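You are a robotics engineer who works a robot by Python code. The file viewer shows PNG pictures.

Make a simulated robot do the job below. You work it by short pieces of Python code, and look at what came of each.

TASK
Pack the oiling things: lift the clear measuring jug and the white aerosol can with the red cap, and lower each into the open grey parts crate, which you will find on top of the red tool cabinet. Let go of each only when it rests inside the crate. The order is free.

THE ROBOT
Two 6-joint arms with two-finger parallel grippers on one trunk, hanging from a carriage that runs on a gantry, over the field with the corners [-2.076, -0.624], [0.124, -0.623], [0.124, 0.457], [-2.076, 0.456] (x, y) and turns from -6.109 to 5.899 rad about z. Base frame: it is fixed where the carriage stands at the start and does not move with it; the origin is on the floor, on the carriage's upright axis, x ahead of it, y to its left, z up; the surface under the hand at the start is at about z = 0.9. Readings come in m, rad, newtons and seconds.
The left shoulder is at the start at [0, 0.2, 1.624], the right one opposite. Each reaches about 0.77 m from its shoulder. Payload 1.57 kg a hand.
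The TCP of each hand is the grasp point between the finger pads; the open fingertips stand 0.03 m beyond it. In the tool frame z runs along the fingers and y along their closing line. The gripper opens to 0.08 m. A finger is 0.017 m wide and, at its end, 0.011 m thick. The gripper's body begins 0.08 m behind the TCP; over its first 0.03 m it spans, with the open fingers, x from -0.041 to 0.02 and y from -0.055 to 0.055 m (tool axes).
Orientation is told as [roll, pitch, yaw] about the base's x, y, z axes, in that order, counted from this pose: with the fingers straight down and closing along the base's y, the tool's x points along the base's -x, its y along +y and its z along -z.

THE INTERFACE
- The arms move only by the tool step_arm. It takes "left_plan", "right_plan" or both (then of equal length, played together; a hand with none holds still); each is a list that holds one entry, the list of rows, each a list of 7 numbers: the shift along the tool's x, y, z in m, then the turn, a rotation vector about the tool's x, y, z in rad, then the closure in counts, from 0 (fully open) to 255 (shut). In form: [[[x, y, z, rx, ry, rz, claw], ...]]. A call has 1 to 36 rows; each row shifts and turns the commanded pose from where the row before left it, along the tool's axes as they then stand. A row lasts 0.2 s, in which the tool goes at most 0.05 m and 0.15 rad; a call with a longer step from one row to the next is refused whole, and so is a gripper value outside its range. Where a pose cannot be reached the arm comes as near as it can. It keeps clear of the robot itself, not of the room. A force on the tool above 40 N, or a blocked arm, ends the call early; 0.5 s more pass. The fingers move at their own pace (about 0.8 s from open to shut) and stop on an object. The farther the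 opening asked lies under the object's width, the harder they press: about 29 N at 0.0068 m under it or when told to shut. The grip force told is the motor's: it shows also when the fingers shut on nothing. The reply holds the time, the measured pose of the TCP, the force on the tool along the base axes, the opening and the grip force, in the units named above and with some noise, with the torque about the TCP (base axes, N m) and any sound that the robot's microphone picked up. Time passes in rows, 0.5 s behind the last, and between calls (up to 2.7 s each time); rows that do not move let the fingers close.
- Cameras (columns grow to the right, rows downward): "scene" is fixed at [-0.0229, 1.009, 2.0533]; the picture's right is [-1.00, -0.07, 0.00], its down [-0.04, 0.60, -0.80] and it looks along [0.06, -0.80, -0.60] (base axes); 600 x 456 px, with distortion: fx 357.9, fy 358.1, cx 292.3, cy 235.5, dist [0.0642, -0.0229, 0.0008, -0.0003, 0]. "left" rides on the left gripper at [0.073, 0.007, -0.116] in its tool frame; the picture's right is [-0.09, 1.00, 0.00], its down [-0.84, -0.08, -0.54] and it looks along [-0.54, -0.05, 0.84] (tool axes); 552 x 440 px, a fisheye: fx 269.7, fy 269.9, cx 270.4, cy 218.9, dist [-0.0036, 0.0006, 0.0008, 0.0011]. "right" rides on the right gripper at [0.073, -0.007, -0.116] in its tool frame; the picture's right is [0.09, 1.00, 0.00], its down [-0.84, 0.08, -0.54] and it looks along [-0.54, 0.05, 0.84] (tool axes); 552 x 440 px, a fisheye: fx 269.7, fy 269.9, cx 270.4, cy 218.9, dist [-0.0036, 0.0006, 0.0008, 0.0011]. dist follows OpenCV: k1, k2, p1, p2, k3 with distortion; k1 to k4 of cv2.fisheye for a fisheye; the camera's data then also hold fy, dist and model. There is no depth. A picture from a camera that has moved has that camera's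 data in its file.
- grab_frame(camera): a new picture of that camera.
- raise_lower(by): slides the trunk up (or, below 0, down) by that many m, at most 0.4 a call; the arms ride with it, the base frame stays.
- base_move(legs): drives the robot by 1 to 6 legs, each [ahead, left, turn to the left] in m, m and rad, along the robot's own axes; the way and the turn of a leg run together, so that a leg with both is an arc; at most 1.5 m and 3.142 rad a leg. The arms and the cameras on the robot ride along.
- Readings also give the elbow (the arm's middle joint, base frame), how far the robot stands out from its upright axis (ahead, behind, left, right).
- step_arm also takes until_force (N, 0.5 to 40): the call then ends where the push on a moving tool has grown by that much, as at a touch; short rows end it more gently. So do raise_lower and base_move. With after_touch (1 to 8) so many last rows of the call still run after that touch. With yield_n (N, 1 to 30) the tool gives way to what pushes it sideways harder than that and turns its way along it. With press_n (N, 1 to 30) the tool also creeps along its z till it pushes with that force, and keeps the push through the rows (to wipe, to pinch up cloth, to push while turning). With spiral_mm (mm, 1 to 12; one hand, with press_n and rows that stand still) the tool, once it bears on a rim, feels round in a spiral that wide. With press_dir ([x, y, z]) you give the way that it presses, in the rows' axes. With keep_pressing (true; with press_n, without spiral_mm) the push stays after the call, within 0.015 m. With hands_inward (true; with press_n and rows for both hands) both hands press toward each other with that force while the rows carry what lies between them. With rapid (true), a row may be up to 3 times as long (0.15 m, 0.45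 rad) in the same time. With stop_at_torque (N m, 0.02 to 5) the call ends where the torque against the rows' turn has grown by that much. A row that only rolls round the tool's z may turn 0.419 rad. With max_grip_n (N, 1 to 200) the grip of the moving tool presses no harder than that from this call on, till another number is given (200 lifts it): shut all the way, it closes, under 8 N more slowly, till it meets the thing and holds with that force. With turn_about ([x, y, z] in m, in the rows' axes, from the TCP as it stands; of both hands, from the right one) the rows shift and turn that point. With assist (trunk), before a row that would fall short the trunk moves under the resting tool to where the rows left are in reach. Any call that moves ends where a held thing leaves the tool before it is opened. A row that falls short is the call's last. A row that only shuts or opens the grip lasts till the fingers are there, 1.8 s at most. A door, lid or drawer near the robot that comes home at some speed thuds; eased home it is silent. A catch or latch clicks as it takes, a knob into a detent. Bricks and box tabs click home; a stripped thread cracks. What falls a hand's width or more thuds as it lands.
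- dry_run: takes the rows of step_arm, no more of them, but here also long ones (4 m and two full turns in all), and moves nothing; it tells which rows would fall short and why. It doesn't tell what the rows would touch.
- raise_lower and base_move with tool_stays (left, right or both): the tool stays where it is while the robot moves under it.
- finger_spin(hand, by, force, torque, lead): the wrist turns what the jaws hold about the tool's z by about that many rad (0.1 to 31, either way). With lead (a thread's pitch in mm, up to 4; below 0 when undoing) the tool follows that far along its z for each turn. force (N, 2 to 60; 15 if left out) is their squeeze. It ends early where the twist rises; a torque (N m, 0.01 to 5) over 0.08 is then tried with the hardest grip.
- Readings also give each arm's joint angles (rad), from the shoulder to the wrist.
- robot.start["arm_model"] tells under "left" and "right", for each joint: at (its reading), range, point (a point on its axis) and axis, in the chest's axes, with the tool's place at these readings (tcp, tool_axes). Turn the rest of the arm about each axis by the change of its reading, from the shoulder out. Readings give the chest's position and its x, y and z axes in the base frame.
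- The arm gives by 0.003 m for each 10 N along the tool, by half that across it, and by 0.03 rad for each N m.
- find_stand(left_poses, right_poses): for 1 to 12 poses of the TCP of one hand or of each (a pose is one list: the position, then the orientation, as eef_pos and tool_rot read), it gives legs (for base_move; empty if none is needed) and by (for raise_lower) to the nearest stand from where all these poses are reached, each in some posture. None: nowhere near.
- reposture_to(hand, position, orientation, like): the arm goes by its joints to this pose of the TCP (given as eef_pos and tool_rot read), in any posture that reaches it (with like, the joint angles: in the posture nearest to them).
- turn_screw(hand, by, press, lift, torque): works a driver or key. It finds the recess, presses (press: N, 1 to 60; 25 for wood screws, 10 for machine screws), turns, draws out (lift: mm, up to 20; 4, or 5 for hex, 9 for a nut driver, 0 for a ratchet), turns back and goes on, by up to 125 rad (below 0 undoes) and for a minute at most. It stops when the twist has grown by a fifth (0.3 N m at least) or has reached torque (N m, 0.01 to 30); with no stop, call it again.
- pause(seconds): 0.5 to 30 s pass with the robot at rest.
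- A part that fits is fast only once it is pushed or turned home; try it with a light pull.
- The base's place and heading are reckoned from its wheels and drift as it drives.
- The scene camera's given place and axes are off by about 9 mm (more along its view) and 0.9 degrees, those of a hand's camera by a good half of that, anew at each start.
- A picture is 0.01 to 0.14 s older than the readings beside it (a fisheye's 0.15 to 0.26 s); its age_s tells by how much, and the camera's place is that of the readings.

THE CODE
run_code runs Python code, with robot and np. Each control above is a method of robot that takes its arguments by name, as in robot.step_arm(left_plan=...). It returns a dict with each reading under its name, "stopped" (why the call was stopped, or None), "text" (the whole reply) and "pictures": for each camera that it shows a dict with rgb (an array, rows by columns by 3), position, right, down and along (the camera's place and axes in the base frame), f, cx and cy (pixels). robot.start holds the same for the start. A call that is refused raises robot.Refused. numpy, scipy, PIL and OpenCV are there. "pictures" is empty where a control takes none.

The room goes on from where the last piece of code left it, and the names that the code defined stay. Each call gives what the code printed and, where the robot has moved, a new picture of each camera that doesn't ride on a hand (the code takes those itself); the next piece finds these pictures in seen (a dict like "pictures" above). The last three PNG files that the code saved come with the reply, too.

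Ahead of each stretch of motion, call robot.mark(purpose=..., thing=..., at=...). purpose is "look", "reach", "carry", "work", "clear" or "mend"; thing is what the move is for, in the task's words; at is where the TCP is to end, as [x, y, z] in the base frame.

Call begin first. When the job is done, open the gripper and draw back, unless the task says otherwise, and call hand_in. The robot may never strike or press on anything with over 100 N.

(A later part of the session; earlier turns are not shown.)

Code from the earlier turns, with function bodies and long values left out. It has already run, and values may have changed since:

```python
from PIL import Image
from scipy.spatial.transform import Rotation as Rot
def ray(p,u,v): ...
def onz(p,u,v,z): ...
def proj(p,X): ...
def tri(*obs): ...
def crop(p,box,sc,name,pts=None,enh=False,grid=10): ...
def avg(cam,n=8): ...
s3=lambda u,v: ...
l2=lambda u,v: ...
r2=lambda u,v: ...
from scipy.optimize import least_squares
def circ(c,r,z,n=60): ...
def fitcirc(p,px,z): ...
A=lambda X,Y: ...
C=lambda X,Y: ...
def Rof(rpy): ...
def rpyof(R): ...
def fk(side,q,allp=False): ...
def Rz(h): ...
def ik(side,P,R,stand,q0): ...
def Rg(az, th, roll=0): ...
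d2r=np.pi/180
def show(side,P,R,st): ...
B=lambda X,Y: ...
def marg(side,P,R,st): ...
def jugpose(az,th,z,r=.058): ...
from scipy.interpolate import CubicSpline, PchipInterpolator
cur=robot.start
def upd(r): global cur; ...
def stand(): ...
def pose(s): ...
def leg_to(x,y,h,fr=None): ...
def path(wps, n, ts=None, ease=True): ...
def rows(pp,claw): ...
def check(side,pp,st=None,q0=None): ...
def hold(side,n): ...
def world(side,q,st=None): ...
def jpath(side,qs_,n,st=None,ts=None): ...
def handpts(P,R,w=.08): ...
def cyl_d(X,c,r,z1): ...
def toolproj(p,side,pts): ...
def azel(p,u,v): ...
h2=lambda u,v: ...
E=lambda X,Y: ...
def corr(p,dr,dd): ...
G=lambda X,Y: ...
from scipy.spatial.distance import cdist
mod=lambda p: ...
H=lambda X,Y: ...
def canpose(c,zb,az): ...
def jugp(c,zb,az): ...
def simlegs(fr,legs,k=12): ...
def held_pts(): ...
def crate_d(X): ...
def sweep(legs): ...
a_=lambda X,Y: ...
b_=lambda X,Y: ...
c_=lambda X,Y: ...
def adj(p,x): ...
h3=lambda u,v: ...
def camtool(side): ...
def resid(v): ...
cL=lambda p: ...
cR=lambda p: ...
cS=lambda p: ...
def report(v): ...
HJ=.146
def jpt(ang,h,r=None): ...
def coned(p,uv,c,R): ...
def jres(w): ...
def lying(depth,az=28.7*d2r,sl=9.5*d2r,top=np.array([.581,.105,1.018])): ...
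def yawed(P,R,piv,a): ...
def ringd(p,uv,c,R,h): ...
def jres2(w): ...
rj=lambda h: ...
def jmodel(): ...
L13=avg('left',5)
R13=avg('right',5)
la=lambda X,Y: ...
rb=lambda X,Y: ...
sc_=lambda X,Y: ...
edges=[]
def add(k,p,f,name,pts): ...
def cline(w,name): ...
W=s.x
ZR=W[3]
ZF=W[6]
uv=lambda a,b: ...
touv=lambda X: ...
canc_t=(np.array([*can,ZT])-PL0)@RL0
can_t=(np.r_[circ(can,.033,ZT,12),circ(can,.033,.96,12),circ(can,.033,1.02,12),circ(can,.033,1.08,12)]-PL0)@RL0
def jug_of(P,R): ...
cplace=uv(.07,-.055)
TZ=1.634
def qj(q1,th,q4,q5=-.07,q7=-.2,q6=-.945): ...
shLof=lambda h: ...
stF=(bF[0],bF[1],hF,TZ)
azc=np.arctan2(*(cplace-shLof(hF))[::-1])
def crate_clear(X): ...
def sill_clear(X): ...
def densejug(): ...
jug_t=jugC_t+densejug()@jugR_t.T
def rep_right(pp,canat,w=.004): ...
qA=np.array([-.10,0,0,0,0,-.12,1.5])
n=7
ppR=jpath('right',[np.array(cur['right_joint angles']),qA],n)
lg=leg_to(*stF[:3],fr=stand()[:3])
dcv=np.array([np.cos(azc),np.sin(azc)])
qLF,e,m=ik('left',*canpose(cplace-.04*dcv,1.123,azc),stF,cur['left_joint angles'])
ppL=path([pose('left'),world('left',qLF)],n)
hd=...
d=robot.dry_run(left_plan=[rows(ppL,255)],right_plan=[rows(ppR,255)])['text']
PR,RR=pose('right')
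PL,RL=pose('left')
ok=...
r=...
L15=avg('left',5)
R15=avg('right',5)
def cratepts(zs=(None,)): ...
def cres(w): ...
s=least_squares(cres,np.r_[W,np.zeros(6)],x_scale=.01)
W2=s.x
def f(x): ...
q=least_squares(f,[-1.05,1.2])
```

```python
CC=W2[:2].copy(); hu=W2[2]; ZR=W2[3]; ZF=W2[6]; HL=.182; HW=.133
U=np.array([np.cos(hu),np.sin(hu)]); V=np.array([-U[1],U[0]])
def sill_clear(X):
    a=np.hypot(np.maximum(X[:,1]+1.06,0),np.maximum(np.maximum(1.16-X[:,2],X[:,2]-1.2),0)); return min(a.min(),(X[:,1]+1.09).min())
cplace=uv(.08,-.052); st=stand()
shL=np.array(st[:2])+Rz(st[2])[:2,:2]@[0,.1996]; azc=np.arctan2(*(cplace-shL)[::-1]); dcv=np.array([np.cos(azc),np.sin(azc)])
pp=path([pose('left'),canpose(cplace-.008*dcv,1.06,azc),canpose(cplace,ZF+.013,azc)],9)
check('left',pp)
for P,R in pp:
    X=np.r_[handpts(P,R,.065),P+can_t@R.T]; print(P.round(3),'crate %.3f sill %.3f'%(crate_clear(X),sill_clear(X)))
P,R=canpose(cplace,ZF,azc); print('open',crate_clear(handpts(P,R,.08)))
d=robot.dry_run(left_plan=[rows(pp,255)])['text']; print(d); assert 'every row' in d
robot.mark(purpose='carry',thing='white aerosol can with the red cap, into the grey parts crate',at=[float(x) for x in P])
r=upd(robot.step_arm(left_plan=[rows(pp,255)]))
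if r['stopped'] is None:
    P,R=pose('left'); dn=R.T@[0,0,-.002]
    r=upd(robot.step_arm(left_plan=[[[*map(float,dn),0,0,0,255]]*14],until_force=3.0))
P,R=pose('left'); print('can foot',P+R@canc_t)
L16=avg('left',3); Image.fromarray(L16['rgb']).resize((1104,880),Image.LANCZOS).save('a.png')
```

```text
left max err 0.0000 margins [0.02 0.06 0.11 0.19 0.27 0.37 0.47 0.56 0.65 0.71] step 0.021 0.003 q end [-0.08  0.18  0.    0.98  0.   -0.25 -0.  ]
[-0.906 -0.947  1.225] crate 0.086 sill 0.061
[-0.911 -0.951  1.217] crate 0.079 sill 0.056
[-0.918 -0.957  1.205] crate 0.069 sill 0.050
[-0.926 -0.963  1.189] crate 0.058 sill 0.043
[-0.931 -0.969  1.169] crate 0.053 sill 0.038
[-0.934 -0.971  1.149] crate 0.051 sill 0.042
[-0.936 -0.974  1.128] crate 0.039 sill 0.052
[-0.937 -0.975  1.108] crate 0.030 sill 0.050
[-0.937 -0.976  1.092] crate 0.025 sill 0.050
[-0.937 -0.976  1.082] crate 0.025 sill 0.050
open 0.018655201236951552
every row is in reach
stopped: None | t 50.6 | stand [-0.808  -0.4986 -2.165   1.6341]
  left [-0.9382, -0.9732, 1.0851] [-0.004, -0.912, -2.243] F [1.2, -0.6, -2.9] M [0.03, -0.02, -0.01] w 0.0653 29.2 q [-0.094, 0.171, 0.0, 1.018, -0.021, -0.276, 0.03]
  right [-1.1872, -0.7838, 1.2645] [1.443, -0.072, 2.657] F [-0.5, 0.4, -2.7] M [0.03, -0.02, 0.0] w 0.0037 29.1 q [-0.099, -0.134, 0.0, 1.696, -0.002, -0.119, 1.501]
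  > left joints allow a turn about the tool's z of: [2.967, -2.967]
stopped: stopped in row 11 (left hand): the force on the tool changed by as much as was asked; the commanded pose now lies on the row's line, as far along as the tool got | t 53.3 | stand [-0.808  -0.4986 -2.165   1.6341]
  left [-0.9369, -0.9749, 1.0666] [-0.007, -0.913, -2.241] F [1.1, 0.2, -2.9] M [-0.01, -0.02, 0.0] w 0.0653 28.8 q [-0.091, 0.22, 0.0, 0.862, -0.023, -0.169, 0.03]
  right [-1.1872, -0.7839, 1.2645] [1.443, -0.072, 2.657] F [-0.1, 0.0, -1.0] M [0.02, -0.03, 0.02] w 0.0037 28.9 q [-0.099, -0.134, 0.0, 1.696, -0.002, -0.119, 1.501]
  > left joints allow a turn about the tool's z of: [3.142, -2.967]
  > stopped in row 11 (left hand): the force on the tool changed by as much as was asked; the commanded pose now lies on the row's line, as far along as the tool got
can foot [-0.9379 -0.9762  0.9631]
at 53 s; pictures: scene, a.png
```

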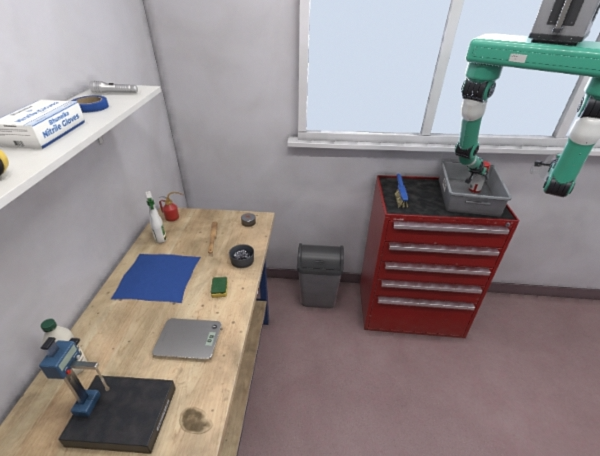

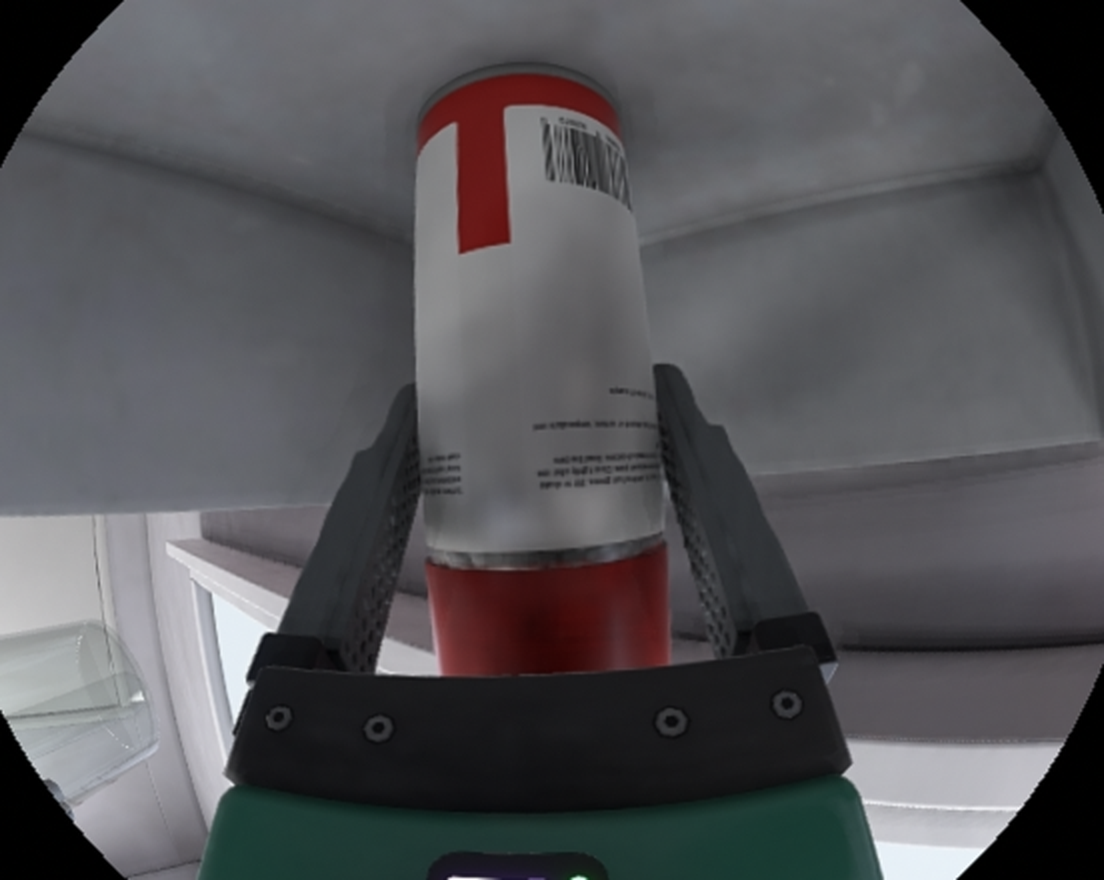

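```python
ZF=.963
PL,RL=pose('left'); canat=(PL+RL@canc_t)[:2]; st=stand()
shR=np.array(st[:2])+Rz(st[2])[:2,:2]@[0,-.1996]
def footF(q1): return jug_of(*world('right',qj(q1,4,.1)))[0]
for q1 in (-.95,-.975,-1.,-1.025): print(q1,touv(footF(q1)[None]))
q1F=-.975
QR1=[np.array(cur['right_joint angles']),qj(q1F*.55,70,1.85,-.03,.5,-.62),qj(q1F,58,1.76,-.06,-.15,-.93)]
nR=19; nW=5
ppR=jpath('right',QR1,nR); ppR=[ppR[0]]*nW+ppR
shL3=np.array([*shL,0])
def lpose(yaw,D,z,th): a=st[2]+yaw; return np.array([*(shL+D*np.array([np.cos(a),np.sin(a)])),z]),Rg(a,th*d2r)
yaw0=azc-st[2]
wl=[(PL,RL),(PL-.075*RL[:,2]+[0,0,.008],RL),lpose(yaw0+.25,.365,1.19,58),lpose(.7,.345,1.235,62),lpose(1.15,.36,1.24,62)]
nL=20
ppL=path(wl,nL,ts=[0,.24,.47,.74,1]); ppL+=[ppL[-1]]*(nR+nW-nL)
check('left',ppL)
for a,b in zip(ppL,ppR):
    XL=handpts(*a,.08); XR=np.r_[handpts(*b,.004),b[0]+jug_t@b[1].T]
    print(a[0].round(3),'L crate %.3f can %.3f sill %.3f | hands %.3f | R crate %.3f can %.3f sill %.3f'%(crate_clear(XL),cyl_d(XL,canat,.033,ZF+.18),sill_clear(XL),cdist(XL,XR).min(),crate_clear(XR),cyl_d(XR,canat,.033,ZF+.18),sill_clear(XR)))
rwR=np.array(rows(ppR,255)); print(np.linalg.norm(rwR[:,:3],axis=1).max(),np.linalg.norm(rwR[:,3:6],axis=1).max())
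print(robot.dry_run(left_plan=[rows(ppL,0)],right_plan=[rows(ppR,255)])['text'])
```

```text
-0.95 [[-0.0479  0.0033]]
-0.975 [[-0.0519  0.0147]]
-1.0 [[-0.0563  0.0259]]
-1.025 [[-0.061  0.037]]
left max err 0.0000 margins [0.59 0.67 0.71 0.65 0.59 0.53 0.46 0.41 0.39 0.38 0.37 0.36 0.35 0.35
 0.34 0.33 0.32 0.32 0.31 0.31 0.3  0.3  0.3  0.3  0.3 ] step 0.050 0.140 q end [ 1.15 -0.36  0.    2.1   0.   -0.66 -0.  ]
[-0.937 -0.975  1.067] L crate 0.019 can 0.007 sill 0.057 | hands 0.173 | R crate 0.113 can 0.192 sill 0.172
[-0.936 -0.968  1.071] L crate 0.019 can 0.003 sill 0.064 | hands 0.170 | R crate 0.113 can 0.192 sill 0.172
[-0.934 -0.959  1.077] L crate 0.020 can -0.001 sill 0.073 | hands 0.166 | R crate 0.113 can 0.192 sill 0.172
[-0.93  -0.949  1.085] L crate 0.023 can -0.004 sill 0.084 | hands 0.163 | R crate 0.113 can 0.192 sill 0.172
[-0.922 -0.939  1.095] L crate 0.030 can -0.002 sill 0.093 | hands 0.164 | R crate 0.113 can 0.192 sill 0.172
[-0.911 -0.931  1.108] L crate 0.043 can 0.007 sill 0.095 | hands 0.170 | R crate 0.113 can 0.192 sill 0.172
[-0.898 -0.929  1.122] L crate 0.059 can 0.018 sill 0.089 | hands 0.177 | R crate 0.111 can 0.188 sill 0.169
[-0.878 -0.931  1.14 ] L crate 0.056 can 0.014 sill 0.079 | hands 0.188 | R crate 0.108 can 0.183 sill 0.166
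[-0.849 -0.935  1.161] L crate 0.061 can 0.022 sill 0.070 | hands 0.203 | R crate 0.104 can 0.176 sill 0.162
[-0.814 -0.94   1.181] L crate 0.075 can 0.047 sill 0.067 | hands 0.216 | R crate 0.101 can 0.168 sill 0.157
[-0.776 -0.944  1.197] L crate 0.089 can 0.080 sill 0.067 | hands 0.231 | R crate 0.097 can 0.158 sill 0.151
[-0.732 -0.947  1.211] L crate 0.099 can 0.124 sill 0.069 | hands 0.246 | R crate 0.095 can 0.148 sill 0.144
[-0.683 -0.95   1.223] L crate 0.110 can 0.174 sill 0.074 | hands 0.262 | R crate 0.092 can 0.137 sill 0.137
[-0.637 -0.953  1.232] L crate 0.124 can 0.223 sill 0.080 | hands 0.277 | R crate 0.085 can 0.126 sill 0.130
[-0.597 -0.953  1.235] L crate 0.138 can 0.265 sill 0.075 | hands 0.289 | R crate 0.078 can 0.114 sill 0.123
[-0.562 -0.95   1.237] L crate 0.152 can 0.301 sill 0.074 | hands 0.299 | R crate 0.073 can 0.093 sill 0.118
[-0.53  -0.943  1.238] L crate 0.166 can 0.330 sill 0.077 | hands 0.307 | R crate 0.071 can 0.073 sill 0.112
[-0.504 -0.935  1.239] L crate 0.179 can 0.351 sill 0.081 | hands 0.301 | R crate 0.073 can 0.056 sill 0.102
[-0.482 -0.928  1.24 ] L crate 0.190 can 0.369 sill 0.086 | hands 0.291 | R crate 0.078 can 0.046 sill 0.094
[-0.465 -0.921  1.24 ] L crate 0.197 can 0.382 sill 0.091 | hands 0.279 | R crate 0.088 can 0.045 sill 0.087
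[-0.452 -0.916  1.24 ] L crate 0.202 can 0.391 sill 0.095 | hands 0.264 | R crate 0.103 can 0.046 sill 0.083
[-0.452 -0.916  1.24 ] L crate 0.202 can 0.391 sill 0.095 | hands 0.239 | R crate 0.120 can 0.045 sill 0.080
[-0.452 -0.916  1.24 ] L crate 0.202 can 0.391 sill 0.095 | hands 0.217 | R crate 0.137 can 0.048 sill 0.080
[-0.452 -0.916  1.24 ] L crate 0.202 can 0.391 sill 0.095 | hands 0.199 | R crate 0.133 can 0.055 sill 0.080
[-0.452 -0.916  1.24 ] L crate 0.202 can 0.391 sill 0.095 | hands 0.187 | R crate 0.126 can 0.061 sill 0.080
0.03060772124013943 0.15022544175680128
every row is in reach
at 53 s; pictures: scene
```

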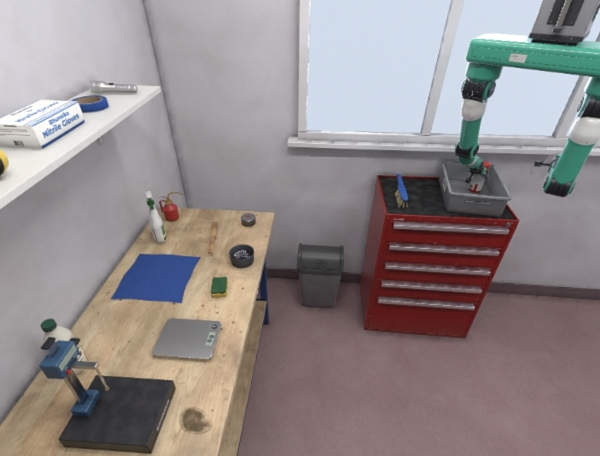

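```python
def left_retreat(n):
    PL,RL=pose('left'); dv=PL[:2]-shL; y0=np.arctan2(dv[1],dv[0])-st[2]; D0=np.linalg.norm(dv); th0=np.degrees(np.arccos(-RL[2,2]))
    K=np.array([[y0,D0,PL[2],th0],[y0,D0-.07,PL[2]+.06,th0+1],[y0+.25,.36,1.195,58],[.65,.345,1.232,62],[1.1,.36,1.24,62]])
    f=PchipInterpolator([0,.27,.5,.74,1],K,axis=0); u=np.linspace(0,1,n+1); u=.45*u+.55*u*u*(3-2*u)
    pp=[lpose(*f(t)) for t in u]; E_=pp[0][1].T@RL
    return [(P,R@E_) for P,R in pp]
nR=21; nW=4; nL=20
def plan():
    ppL=left_retreat(nL); ppL+=[ppL[-1]]*(nR+nW-nL)
    ppR=jpath('right',[np.array(cur['right_joint angles'])]+QR1[1:],nR); ppR=[ppR[0]]*nW+ppR
    cl=np.array([[crate_clear(handpts(*a,.08)),cyl_d(handpts(*a,.08),canat,.033,ZF+.18),sill_clear(handpts(*a,.08)),cdist(handpts(*a,.08),np.r_[handpts(*b,.004),b[0]+jug_t@b[1].T]).min()] for a,b in zip(ppL,ppR)])
    print('min clearances',cl.min(0),'can',cl[:10,1].round(3))
    a=[[0,0,0,0,0,0,0]]+rows(ppL,0); b=[[0,0,0,0,0,0,255]]+rows(ppR,255)
    for x in (np.array(a),np.array(b)): assert np.linalg.norm(x[:,:3],axis=1).max()<.05 and np.linalg.norm(x[:,3:6],axis=1).max()<.15
    d=robot.dry_run(left_plan=[a],right_plan=[b])['text']; print(d); assert 'every row' in d and cl[:,1].min()>.005
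    return a,b,ppL,ppR
plan()
P,R=pose('left'); dn=R.T@[0,0,-.0015]
r=upd(robot.step_arm(left_plan=[[[*map(float,dn),0,0,0,255],[0,0,0,0,0,0,255],[0,0,0,0,0,0,255]]]))
```

```text
min clearances [0.019  0.0069 0.0573 0.1734] can [0.007 0.007 0.007 0.007 0.009 0.015 0.023 0.028 0.029 0.045]
every row is in reach
stopped: None | t 53.9 | stand [-0.8081 -0.4986 -2.165   1.6342]
  left [-0.937, -0.975, 1.0666] [-0.005, -0.914, -2.245] F [-0.2, 1.4, 2.5] M [-0.01, -0.08, 0.02] w 0.0653 29.3 q [-0.091, 0.222, 0.0, 0.857, -0.028, -0.166, 0.035]
  right [-1.1873, -0.7839, 1.2645] [1.443, -0.072, 2.657] F [0.6, 1.3, -1.4] M [0.02, -0.02, -0.03] w 0.0037 28.5 q [-0.099, -0.134, 0.0, 1.696, -0.002, -0.117, 1.501]
  > left joints allow a turn about the tool's z of: [3.142, -2.967]
at 54 s; pictures: scene
```

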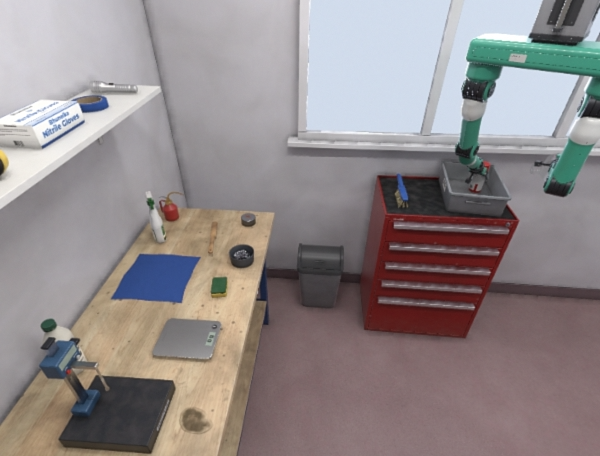

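```python
a,b,ppL,ppR=plan()
a=[a[0]]+a; b=[b[0]]+b
robot.mark(purpose='clear',thing='white aerosol can with the red cap (while the right hand brings the jug over the crate)',at=[float(x) for x in ppL[-1][0]])
r=upd(robot.step_arm(left_plan=[a],right_plan=[b]))
PR,RR=pose('right'); print(PR-ppR[-1][0],Rot.from_matrix(RR@ppR[-1][1].T).as_rotvec())
R17=avg('right',5); S17=avg('scene',5)
pts=np.r_[cratepts(),circ(canat,.033,ZF,20),circ(canat,.033,ZF+.178,20)]
crop(R17,(0,0,552,440),2,'a.png',pts=proj(cR(R17),pts),grid=50)
crop(S17,(400,110,560,240),7,'b.png')
```

```text
min clearances [0.0189 0.0069 0.0571 0.1736] can [0.007 0.007 0.007 0.007 0.009 0.015 0.023 0.028 0.029 0.045]
every row is in reach
stopped: None | t 60.4 | stand [-0.808  -0.4987 -2.165   1.6341]
  left [-0.4685, -0.9236, 1.2379] [-0.008, -1.085, -1.053] F [0.4, 0.6, -0.4] M [0.04, -0.03, -0.05] w 0.0803 0.1 q [1.103, -0.368, 0.0, 2.098, 0.003, -0.644, 0.002]
  right [-0.7941, -0.8647, 1.2767] [-0.326, -0.978, -0.858] F [-0.2, -0.5, -1.4] M [0.12, -0.07, 0.01] w 0.0037 29.0 q [-0.974, 0.185, 0.0, 1.758, -0.056, -0.929, -0.15]
  > left joints allow a turn about the tool's z of: [2.967, -2.967]
  > right joints allow a turn about the tool's z of: [3.142, -2.793]
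[-0.0001 -0.0007 -0.001 ] [ 0.0016 -0.0026 -0.0002]
at 60 s; pictures: scene, a.png, b.png
```

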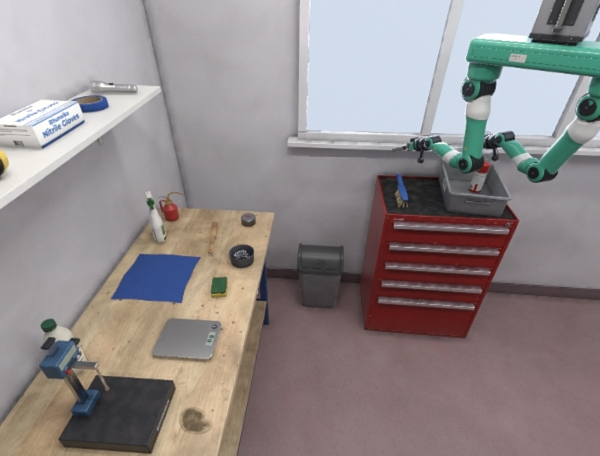

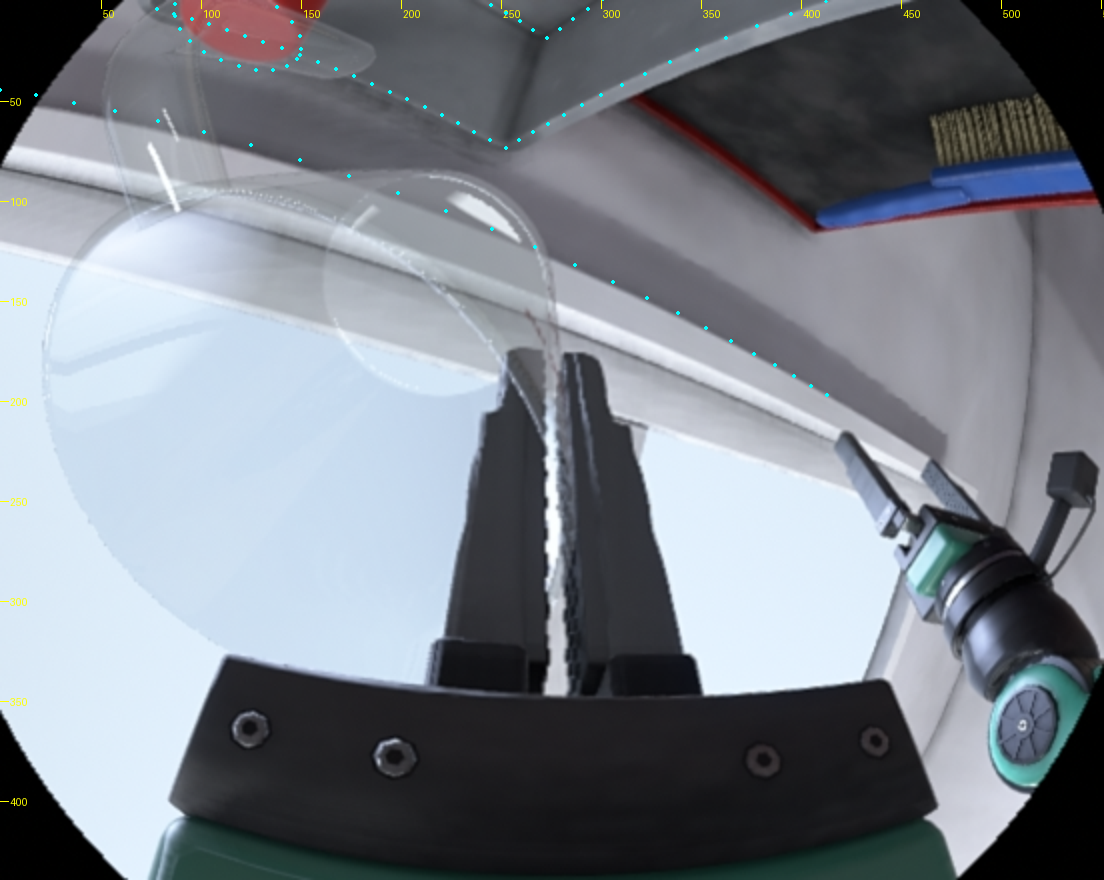

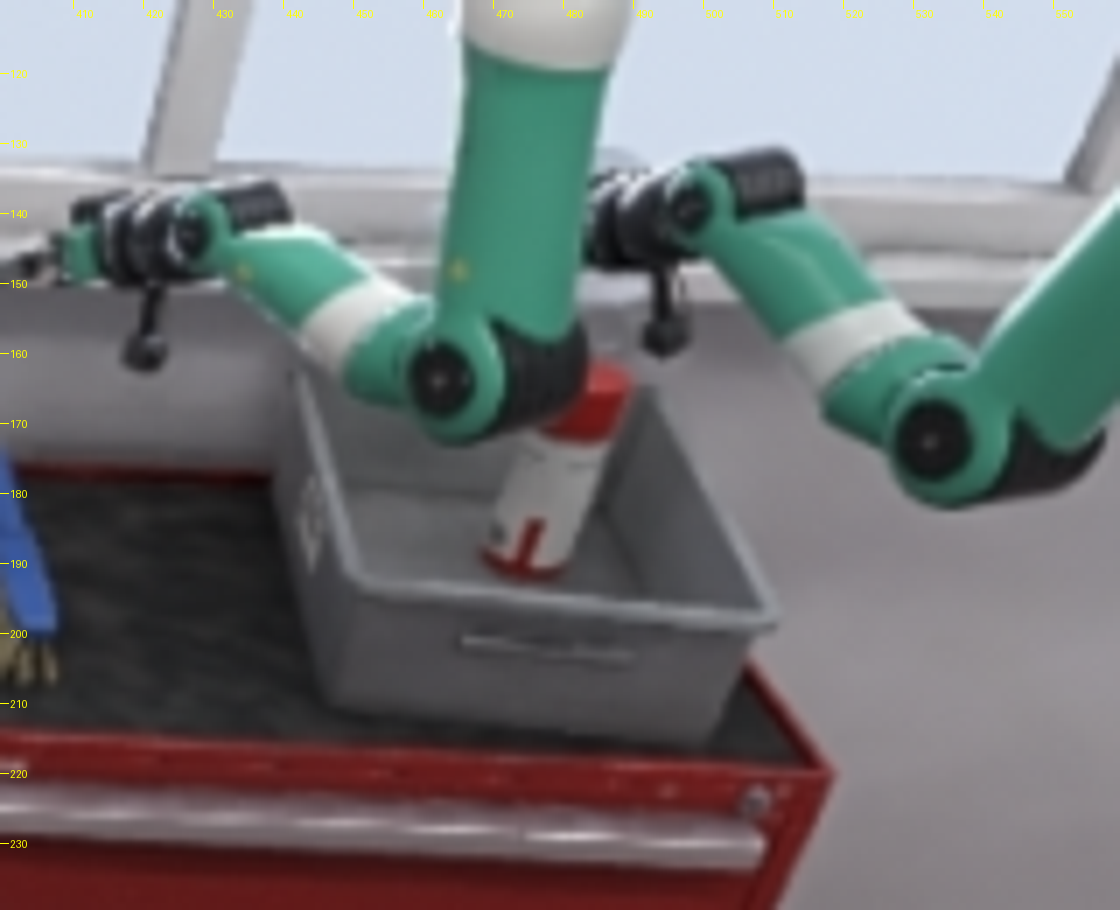

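```python
q1F=-.97
QR2=[np.array(cur['right_joint angles']),qj(q1F,50,1.59),qj(q1F,40,1.32),qj(q1F,30,.97),qj(q1F,20,.56),qj(q1F,14,.31),qj(q1F,9,.16),qj(q1F,3.5,.09)]
dense=jpath('right',QR2,200)
Pd=np.array([p[0] for p in dense]); Rd=Rot.from_matrix(np.array([p[1] for p in dense]))
sarc=np.r_[0,np.cumsum(np.linalg.norm(np.diff(Pd,axis=0),axis=1)+.2*(Rd[:-1].inv()*Rd[1:]).magnitude())]
n=18; u=np.linspace(0,1,n+1); u=.4*u+.6*u*u*(3-2*u)
ppJ=[dense[min(200,int(np.searchsorted(sarc,t*sarc[-1])))] for t in u]
rep_right(ppJ,canat)
rw=np.array(rows(ppJ,255)); print(np.linalg.norm(rw[:,:3],axis=1).max(),np.linalg.norm(rw[:,3:6],axis=1).max())
print(robot.dry_run(right_plan=[rw.tolist()])['text'])
print(touv(jug_of(*ppJ[-1])[0][None]), np.degrees(jug_of(*ppJ[-1])[1][:2,2]))
```

```text
[-0.793 -0.865  1.278] tilt 57 low 1.177 crate 0.126 can 0.061 sill 0.080
[-0.794 -0.865  1.27 ] tilt 56 low 1.169 crate 0.119 can 0.056 sill 0.076
[-0.795 -0.865  1.261] tilt 54 low 1.161 crate 0.111 can 0.051 sill 0.072
[-0.797 -0.865  1.247] tilt 52 low 1.149 crate 0.099 can 0.045 sill 0.066
[-0.798 -0.865  1.234] tilt 50 low 1.136 crate 0.087 can 0.044 sill 0.063
[-0.798 -0.865  1.216] tilt 47 low 1.119 crate 0.071 can 0.042 sill 0.064
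[-0.798 -0.865  1.2  ] tilt 45 low 1.103 crate 0.057 can 0.036 sill 0.065
[-0.798 -0.865  1.18 ] tilt 41 low 1.083 crate 0.042 can 0.034 sill 0.069
[-0.798 -0.866  1.163] tilt 38 low 1.063 crate 0.032 can 0.033 sill 0.080
[-0.797 -0.868  1.146] tilt 34 low 1.044 crate 0.026 can 0.033 sill 0.091
[-0.795 -0.873  1.133] tilt 29 low 1.029 crate 0.027 can 0.032 sill 0.097
[-0.794 -0.877  1.124] tilt 23 low 1.019 crate 0.028 can 0.031 sill 0.099
[-0.794 -0.876  1.128] tilt 16 low 1.023 crate 0.034 can 0.031 sill 0.099
[-0.798 -0.867  1.132] tilt 11 low 1.027 crate 0.042 can 0.034 sill 0.108
[-0.803 -0.853  1.126] tilt  8 low 1.023 crate 0.047 can 0.039 sill 0.121
[-0.808 -0.841  1.117] tilt  6 low 1.014 crate 0.052 can 0.045 sill 0.133
[-0.813 -0.829  1.108] tilt  4 low 1.006 crate 0.058 can 0.051 sill 0.143
[-0.816 -0.822  1.103] tilt  3 low 1.001 crate 0.054 can 0.054 sill 0.150
[-0.818 -0.815  1.098] tilt  3 low 0.997 crate 0.050 can 0.058 sill 0.156
0.019691630043561455 0.12207967386377784
every row is in reach
[[-0.0545  0.0105]] [-1.7366  1.9663]
at 60 s; pictures: scene
```

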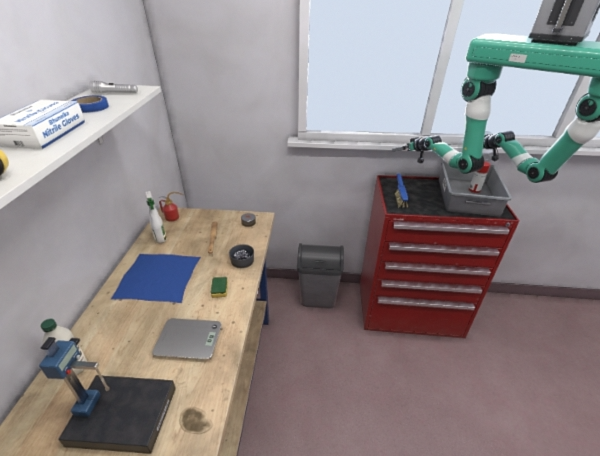

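```python
QR2[-1]=qj(q1F,2.,.09,q5=-.078); QR2[-2]=qj(q1F,9,.16,q5=-.074)
dense=jpath('right',QR2,400)
Pd=np.array([p[0] for p in dense]); Rd=Rot.from_matrix(np.array([p[1] for p in dense]))
sarc=np.r_[0,np.cumsum(np.linalg.norm(np.diff(Pd,axis=0),axis=1)+.2*(Rd[:-1].inv()*Rd[1:]).magnitude())]
n=19; u=np.linspace(0,1,n+1); u=.4*u+.6*u*u*(3-2*u)
ppJ=[dense[min(400,int(np.searchsorted(sarc,t*sarc[-1])))] for t in u]
rep_right(ppJ[-3:],canat)
rw=rows(ppJ,255)
d=robot.dry_run(right_plan=[rw])['text']; print(d); assert 'every row' in d
Pf=ppJ[-1][0].copy(); Pf[2]=ZF+.104
robot.mark(purpose='carry',thing='clear measuring jug, into the grey parts crate',at=[float(x) for x in Pf])
r=upd(robot.step_arm(right_plan=[rw]))
PR,RR=pose('right'); rep_right([(PR,RR)],canat); print(touv(jug_of(PR,RR)[0][None]))
R18=avg('right',5)
crop(R18,(0,0,552,440),2,'a.png',pts=proj(cR(R18),np.r_[cratepts(),circ(canat,.033,ZF,20)]),grid=50)
```

```text
[-0.818 -0.818  1.098] tilt  3 low 0.997 crate 0.050 can 0.056 sill 0.154
[-0.822 -0.809  1.091] tilt  2 low 0.991 crate 0.045 can 0.061 sill 0.162
[-0.825 -0.803  1.086] tilt  1 low 0.986 crate 0.042 can 0.065 sill 0.169
every row is in reach
stopped: None | t 64.8 | stand [-0.8081 -0.4987 -2.165   1.6345]
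  left [-0.4685, -0.9236, 1.2379] [-0.01, -1.085, -1.053] F [0.3, -0.3, 0.3] M [-0.02, -0.01, 0.02] w 0.0803 0.0 q [1.103, -0.368, 0.0, 2.098, 0.003, -0.642, 0.002]
  right [-0.8258, -0.8027, 1.0846] [-0.069, -0.016, -0.953] F [0.3, 1.1, -1.3] M [0.05, -0.07, 0.01] w 0.0037 29.1 q [-0.967, 0.862, 0.0, 0.15, -0.077, -0.981, -0.202]
  > right joints allow a turn about the tool's z of: [3.142, -2.793]
[-0.826 -0.803  1.085] tilt  1 low 0.985 crate 0.040 can 0.065 sill 0.169
[[-0.0683 -0.0006]]
at 65 s; pictures: scene, a.png
```

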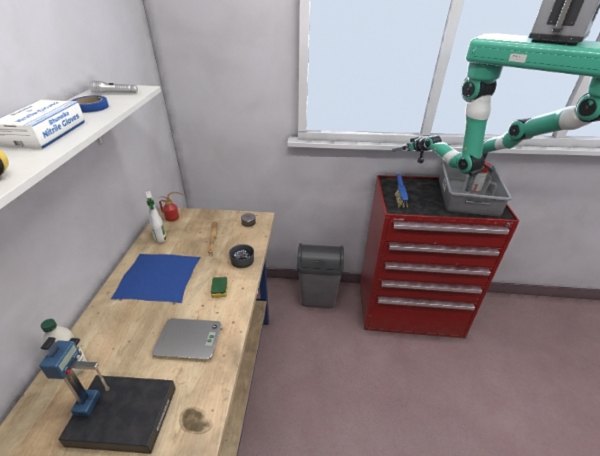

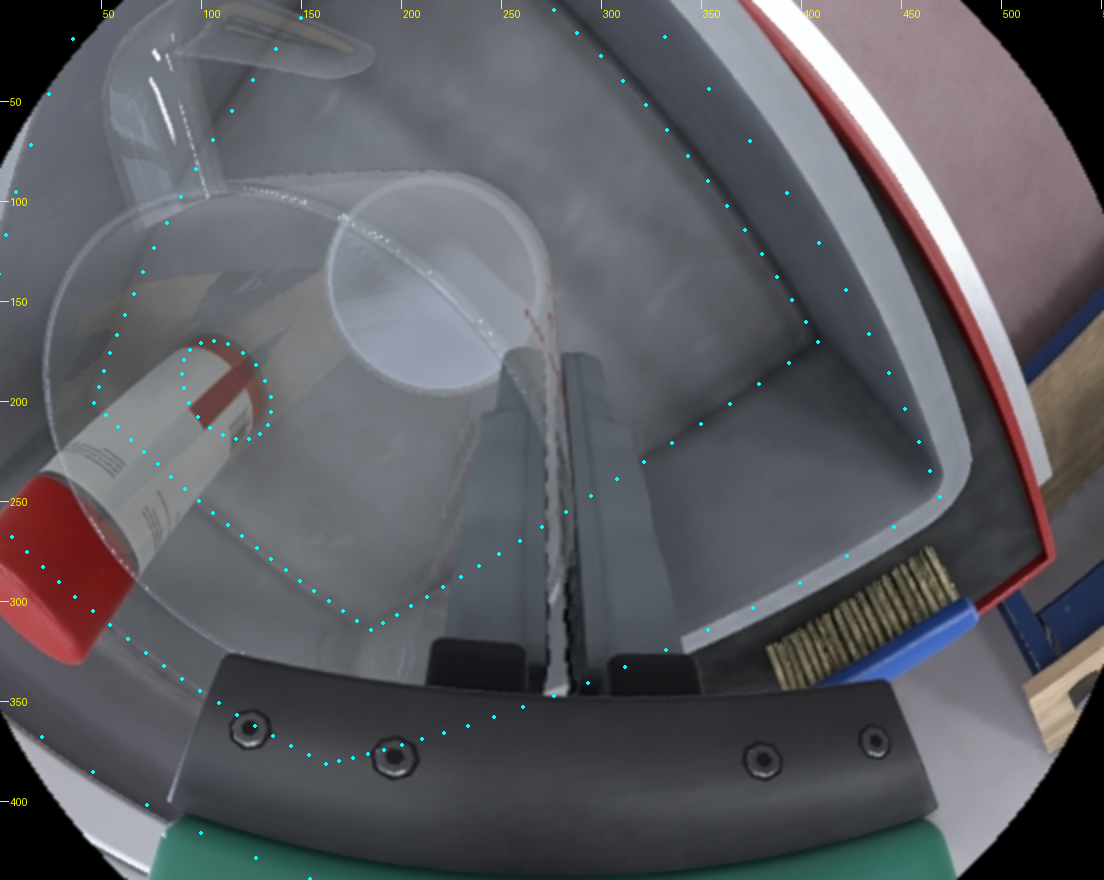

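```python
PR,RR=pose('right'); back=-np.array([np.cos(st[2]+.967),np.sin(st[2]+.967),0])
zs=np.r_[0,-.004,-.008,-.012,-.015,np.arange(-.017,-.034,-.002)]
ax=np.cross([0,0,1.],back)
ppD=[(PR+[0,0,z]+back*(-z*.5),Rot.from_rotvec(ax*(-z/.022*1.3*d2r)).as_matrix()@RR) for z in zs]
print([round(float(np.degrees(np.arccos(-p[1][2,2]))),1) for p in ppD[::4]], (ppD[-1][1][:,2]@-back))
rep_right(ppD[::4],canat)
rw=rows(ppD,255); d=robot.dry_run(right_plan=[rw])['text']; print(d); assert 'every row' in d
r=upd(robot.step_arm(right_plan=[rw],until_force=2.5))
PR,RR=pose('right'); rep_right([(PR,RR)],canat); print(touv(jug_of(PR,RR)[0][None]))
R19=avg('right',4); Image.fromarray(R19['rgb']).resize((1104,880),Image.LANCZOS).save('a.png')
```

```text
[4.1, 4.5, 4.8, 5.2] 0.06612834062965492
[-0.826 -0.803  1.085] tilt  1 low 0.985 crate 0.040 can 0.065 sill 0.169
[-0.829 -0.796  1.07 ] tilt  2 low 0.969 crate 0.035 can 0.071 sill 0.180
[-0.83  -0.792  1.062] tilt  2 low 0.961 crate 0.032 can 0.074 sill 0.186
[-0.831 -0.788  1.054] tilt  3 low 0.953 crate 0.029 can 0.077 sill 0.192
every row is in reach
stopped: stopped in row 8 (right hand): the force on the tool changed by as much as was asked; the commanded pose now lies on the row's line, as far along as the tool got | t 67.0 | stand [-0.8081 -0.4987 -2.165   1.6345]
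  left [-0.4686, -0.9236, 1.2379] [-0.01, -1.085, -1.053] F [0.1, 0.5, 0.2] M [-0.05, 0.0, -0.01] w 0.0803 0.0 q [1.103, -0.368, 0.0, 2.098, 0.003, -0.642, 0.002]
  right [-0.8291, -0.7941, 1.0679] [-0.076, -0.035, -0.953] F [0.5, -0.3, -1.2] M [0.04, -0.08, 0.02] w 0.0037 29.2 q [-0.97, 0.853, 0.0, 0.07, -0.084, -0.873, -0.188]
  > right joints allow a turn about the tool's z of: [3.142, -2.793]
  > stopped in row 8 (right hand): the force on the tool changed by as much as was asked; the commanded pose now lies on the row's line, as far along as the tool got
[-0.829 -0.794  1.068] tilt  2 low 0.968 crate 0.034 can 0.072 sill 0.182
[[-0.0746 -0.0041]]
at 67 s; pictures: scene, a.png
```

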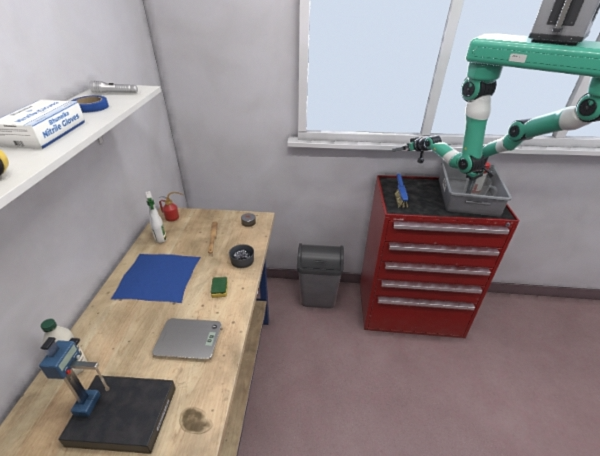

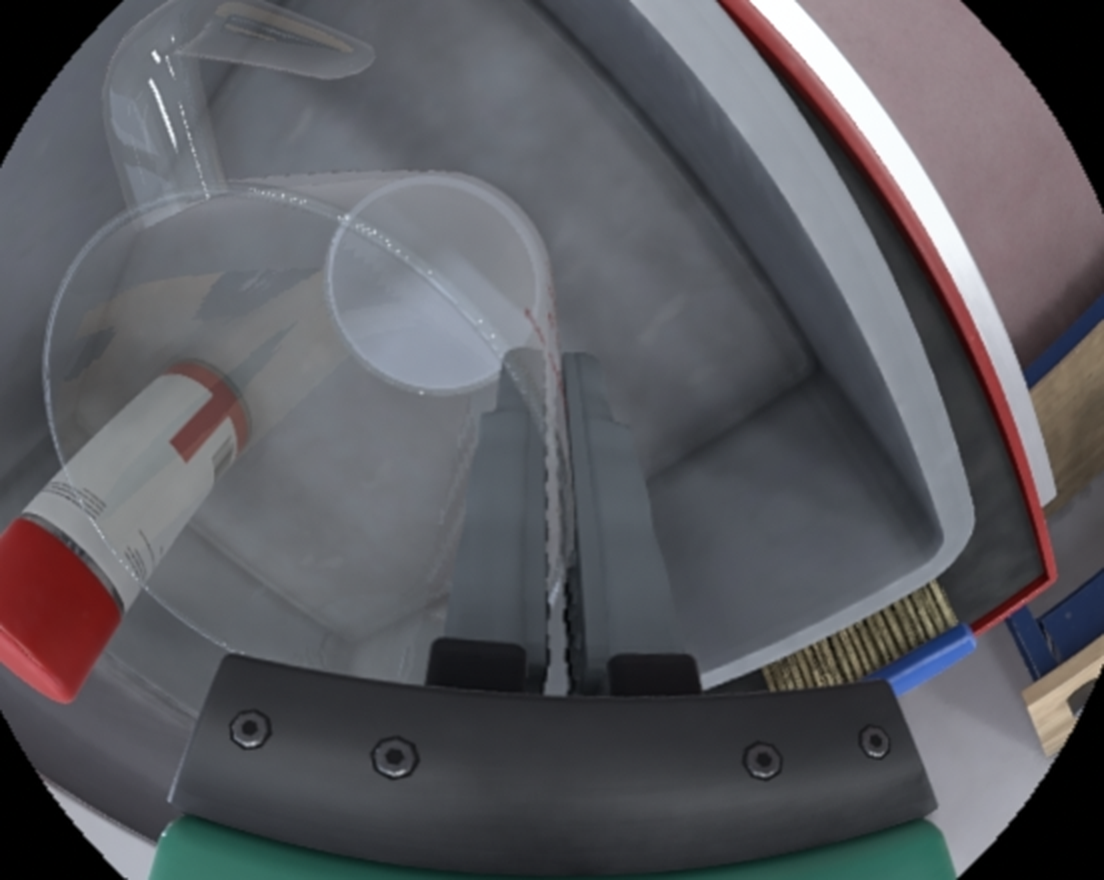

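```python
P,R=pose('right'); dn=R.T@[0,0,-.0015]
r=upd(robot.step_arm(right_plan=[[[*map(float,dn),0,0,0,255],[0,0,0,0,0,0,255],[0,0,0,0,0,0,255]]]))
PR,RR=pose('right'); jc,jR=jug_of(PR,RR); print(jc,np.degrees(jR[:2,2]))
fw=-back; lf=np.array([-fw[1],fw[0],0]); D0=(PR[:2]-shR)@fw[:2]; print('D0',D0,'lat',(PR[:2]-shR)@lf[:2])
def jug_clear(X):
    d=X[:,:2]-jc[:2]; h=X[:,2]-ZF; rr=np.linalg.norm(d,axis=1); dr=np.abs(rr-rj(np.clip(h,0,HJ))); dz=np.maximum(h-HJ,0)
    hp=jc+np.array([jpt(6+da,hh,q) for q in (.065,.08,.095,.105) for hh in (.138,.12) for da in (-7,0,7)]+[jpt(185+da,HJ,.076-abs(da)*.0005) for da in (-20,-10,0,10,20)])@jR.T
    return np.hypot(dr,dz).min(),cdist(X,hp).min()
def finepts(P,R,w):
    pts=[[x,s*(w/2+t),z] for s in(-1,1) for z in np.linspace(-.07,.028,25) for x in(-.0085,0,.0085) for t in (0,.012 if z>0 else .018)]
    return np.r_[P+np.array(pts)@R.T,handpts(P,R,w)[64:]]
def rpose(dD,dl,z,dth,dyaw=0): return PR+fw*dD+lf*dl+[0,0,z-PR[2]],Rot.from_rotvec(-lf*dth*d2r).as_matrix()@Rz(dyaw)@RR
def retreat(K,ts,n):
    f=PchipInterpolator(ts,np.array(K,float),axis=0); u=np.linspace(0,1,n+1); u=.5*u+.5*u*u*(3-2*u); return [rpose(*f(t)) for t in u]
K=[[0,0,PR[2],0],[.018,0,1.066,10],[.026,0,1.078,20],[.022,0,1.115,31],[.004,0,1.17,42],[-.04,0,1.255,60]]
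ppW=retreat(K,[0,.15,.3,.48,.68,1],14)
check('right',ppW,q0=qj(-.97,2,.4))
for P,R in ppW:
    X=finepts(P,R,.05); print(P.round(3),'jug %.3f handle/spout %.3f'%jug_clear(X),'crate %.3f can %.3f'%(crate_clear(X),cyl_d(X,canat,.033,ZF+.18)))
print(robot.dry_run(right_plan=[rows(ppW,96)])['text'])
```

```text
stopped: None | t 67.6 | stand [-0.808  -0.4987 -2.165   1.6346]
  left [-0.4684, -0.9236, 1.238] [-0.01, -1.085, -1.053] F [0.7, -0.5, -0.1] M [-0.01, 0.02, 0.0] w 0.0803 0.0 q [1.103, -0.368, 0.0, 2.096, 0.003, -0.642, 0.002]
  right [-0.8285, -0.7942, 1.0671] [-0.078, -0.035, -0.953] F [0.9, 0.3, 0.2] M [0.08, 0.01, -0.04] w 0.0037 29.2 q [-0.969, 0.833, 0.0, 0.12, -0.084, -0.902, -0.19]
  > right joints allow a turn about the tool's z of: [3.142, -2.793]
[-0.8724 -0.8296  0.9666] [-0.9705  1.68  ]
D0 0.4321318493335298 lat -0.013440154602209691
right max err 0.1478 margins [-0.02 -0.19 -0.22 -0.22 -0.22 -0.22 -0.22 -0.22 -0.22 -0.22 -0.22 -0.22
 -0.22  0.    0.  ] step 0.026 0.094 q end [-0.81 -0.27  0.    2.05 -2.86  0.68  2.61]
[-0.828 -0.794  1.067] jug 0.022 handle/spout 0.044 crate 0.031 can 0.121
[-0.826 -0.8    1.066] jug 0.023 handle/spout 0.042 crate 0.036 can 0.120
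[-0.824 -0.807  1.066] jug 0.021 handle/spout 0.038 crate 0.040 can 0.120
[-0.822 -0.812  1.066] jug 0.017 handle/spout 0.036 crate 0.044 can 0.121
[-0.82  -0.817  1.072] jug 0.012 handle/spout 0.033 crate 0.047 can 0.122
[-0.819 -0.818  1.081] jug 0.011 handle/spout 0.031 crate 0.047 can 0.121
[-0.82  -0.817  1.099] jug 0.012 handle/spout 0.027 crate 0.047 can 0.121
[-0.821 -0.814  1.12 ] jug 0.015 handle/spout 0.022 crate 0.049 can 0.122
[-0.823 -0.807  1.144] jug 0.016 handle/spout 0.030 crate 0.064 can 0.125
[-0.827 -0.798  1.169] jug 0.033 handle/spout 0.053 crate 0.083 can 0.132
[-0.83  -0.79   1.191] jug 0.054 handle/spout 0.071 crate 0.097 can 0.143
[-0.834 -0.78   1.211] jug 0.075 handle/spout 0.091 crate 0.112 can 0.155
[-0.837 -0.772  1.229] jug 0.094 handle/spout 0.110 crate 0.126 can 0.168
[-0.841 -0.763  1.244] jug 0.110 handle/spout 0.127 crate 0.139 can 0.181
[-0.843 -0.757  1.255] jug 0.122 handle/spout 0.140 crate 0.149 can 0.191
right hand would fall short: row 2, 3, 4, 5, 6, 7, 8, 9, 10, 11, 12, 13, 14 (row 2: joint 3 at its end (1 is at the shoulder); short by 0.004 m and 0.052 rad; another posture of the arm reaches the last pose; with assist the robot looks for a place from which the rows are in reach)
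at 68 s; pictures: scene
```

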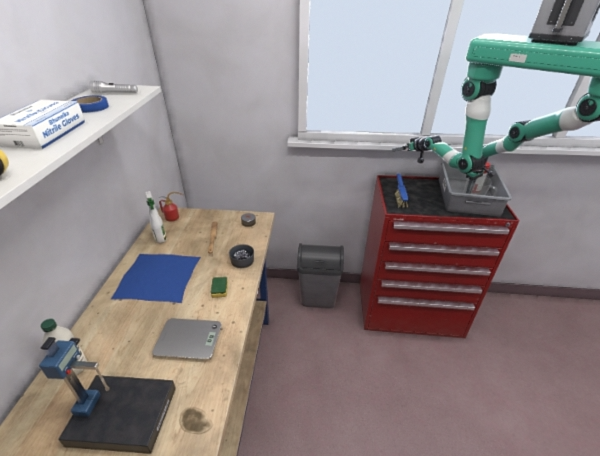

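```python
qc=np.array(cur['right_joint angles']); Pm,Rm=world('right',qc); print(Pm-PR,Rot.from_matrix(Rm@RR.T).as_rotvec())
ER=RR@Rm.T
def wq(q,ext=0):
    P,R=world('right',q); pts=fk('right',q,True)[2]; rad=Rz(st[2])@(pts[5]-pts[1]); rad/=np.linalg.norm(rad)
    return P+(PR-Pm)+ext*rad,ER@R
def qq(q2,q4,q6): q=qc.copy(); q[[1,3,5]]=q2,q4,q6; return q
rads=[(round(q4,2),round(float(np.linalg.norm(np.subtract(*np.array(fk('right',qq(.8,q4,-.9),True)[2])[[5,1]]))),4)) for q4 in np.arange(.035,.6,.05)]; print(rads)
def variant(ext):
    A_=[(PR,RR),wq(qq(.80,.22,-.93),ext),wq(qq(.79,.26,-.91),ext),wq(qq(.77,.32,-.90),ext*.3),wq(qq(.73,.42,-.91)),wq(qq(.67,.55,-.92))]
    B_=[wq(qq(*k)) for k in ((.59,.72,-.93),(.50,.90,-.935),(.40,1.09,-.94),(.30,1.28,-.94),(.20,1.46,-.94),(.10,1.63,-.93),(.02,1.77,-.91),(-.05,1.88,-.89))]
    return A_,B_
for ext in (0,.002,.004):
    A_,B_=variant(ext); print(ext,robot.dry_run(right_plan=[rows(A_+B_,96)])['text'])
for P,R in A_+B_:
    X=finepts(P,R,.05); print(P.round(3),'dD %.3f'%((P-PR)@fw),'jug %.3f handle/spout %.3f'%jug_clear(X),'crate %.3f can %.3f'%(crate_clear(X),cyl_d(X,canat,.033,ZF+.18)))
```

```text
[-0.0009  0.001   0.0009] [ 0.0006 -0.0013 -0.001 ]
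[(np.float64(0.04), 0.539), (np.float64(0.08), 0.5403), (np.float64(0.14), 0.5413), (np.float64(0.19), 0.5419), (np.float64(0.24), 0.5421), (np.float64(0.29), 0.5421), (np.float64(0.34), 0.5417), (np.float64(0.38), 0.541), (np.float64(0.44), 0.5399), (np.float64(0.48), 0.5385), (np.float64(0.54), 0.5368), (np.float64(0.59), 0.5348)]
0 every row is in reach
0.002 right hand would fall short: row 2 (row 2: joint 5 at its end (1 is at the shoulder); short by 0.009 m and 0.017 rad; another posture of the arm reaches the last pose; with assist the robot looks for a place from which the rows are in reach)
0.004 right hand would fall short: row 1 (row 1: the arm is stretched; short by 0.01 m and 0.017 rad; another posture of the arm reaches the last pose; with assist the robot looks for a place from which the rows are in reach)
[-0.828 -0.794  1.067] dD 0.000 jug 0.022 handle/spout 0.044 crate 0.031 can 0.121
[-0.823 -0.81   1.069] dD 0.016 jug 0.020 handle/spout 0.032 crate 0.045 can 0.115
[-0.818 -0.822  1.074] dD 0.030 jug 0.011 handle/spout 0.022 crate 0.045 can 0.112
[-0.814 -0.832  1.08 ] dD 0.041 jug 0.002 handle/spout 0.017 crate 0.040 can 0.111
[-0.81  -0.842  1.086] dD 0.051 jug 0.000 handle/spout 0.014 crate 0.035 can 0.110
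[-0.807 -0.85   1.091] dD 0.060 jug 0.000 handle/spout 0.008 crate 0.032 can 0.106
[-0.804 -0.857  1.099] dD 0.068 jug 0.000 handle/spout 0.004 crate 0.029 can 0.103
[-0.803 -0.86   1.111] dD 0.071 jug 0.000 handle/spout 0.005 crate 0.026 can 0.103
[-0.804 -0.857  1.124] dD 0.067 jug 0.003 handle/spout 0.006 crate 0.032 can 0.104
[-0.807 -0.851  1.143] dD 0.060 jug 0.013 handle/spout 0.008 crate 0.047 can 0.105
[-0.811 -0.839  1.163] dD 0.048 jug 0.033 handle/spout 0.030 crate 0.065 can 0.110
[-0.817 -0.824  1.184] dD 0.032 jug 0.048 handle/spout 0.048 crate 0.086 can 0.120
[-0.822 -0.812  1.207] dD 0.019 jug 0.071 handle/spout 0.072 crate 0.109 can 0.133
[-0.827 -0.799  1.225] dD 0.005 jug 0.089 handle/spout 0.093 crate 0.128 can 0.149
at 68 s; pictures: scene
```

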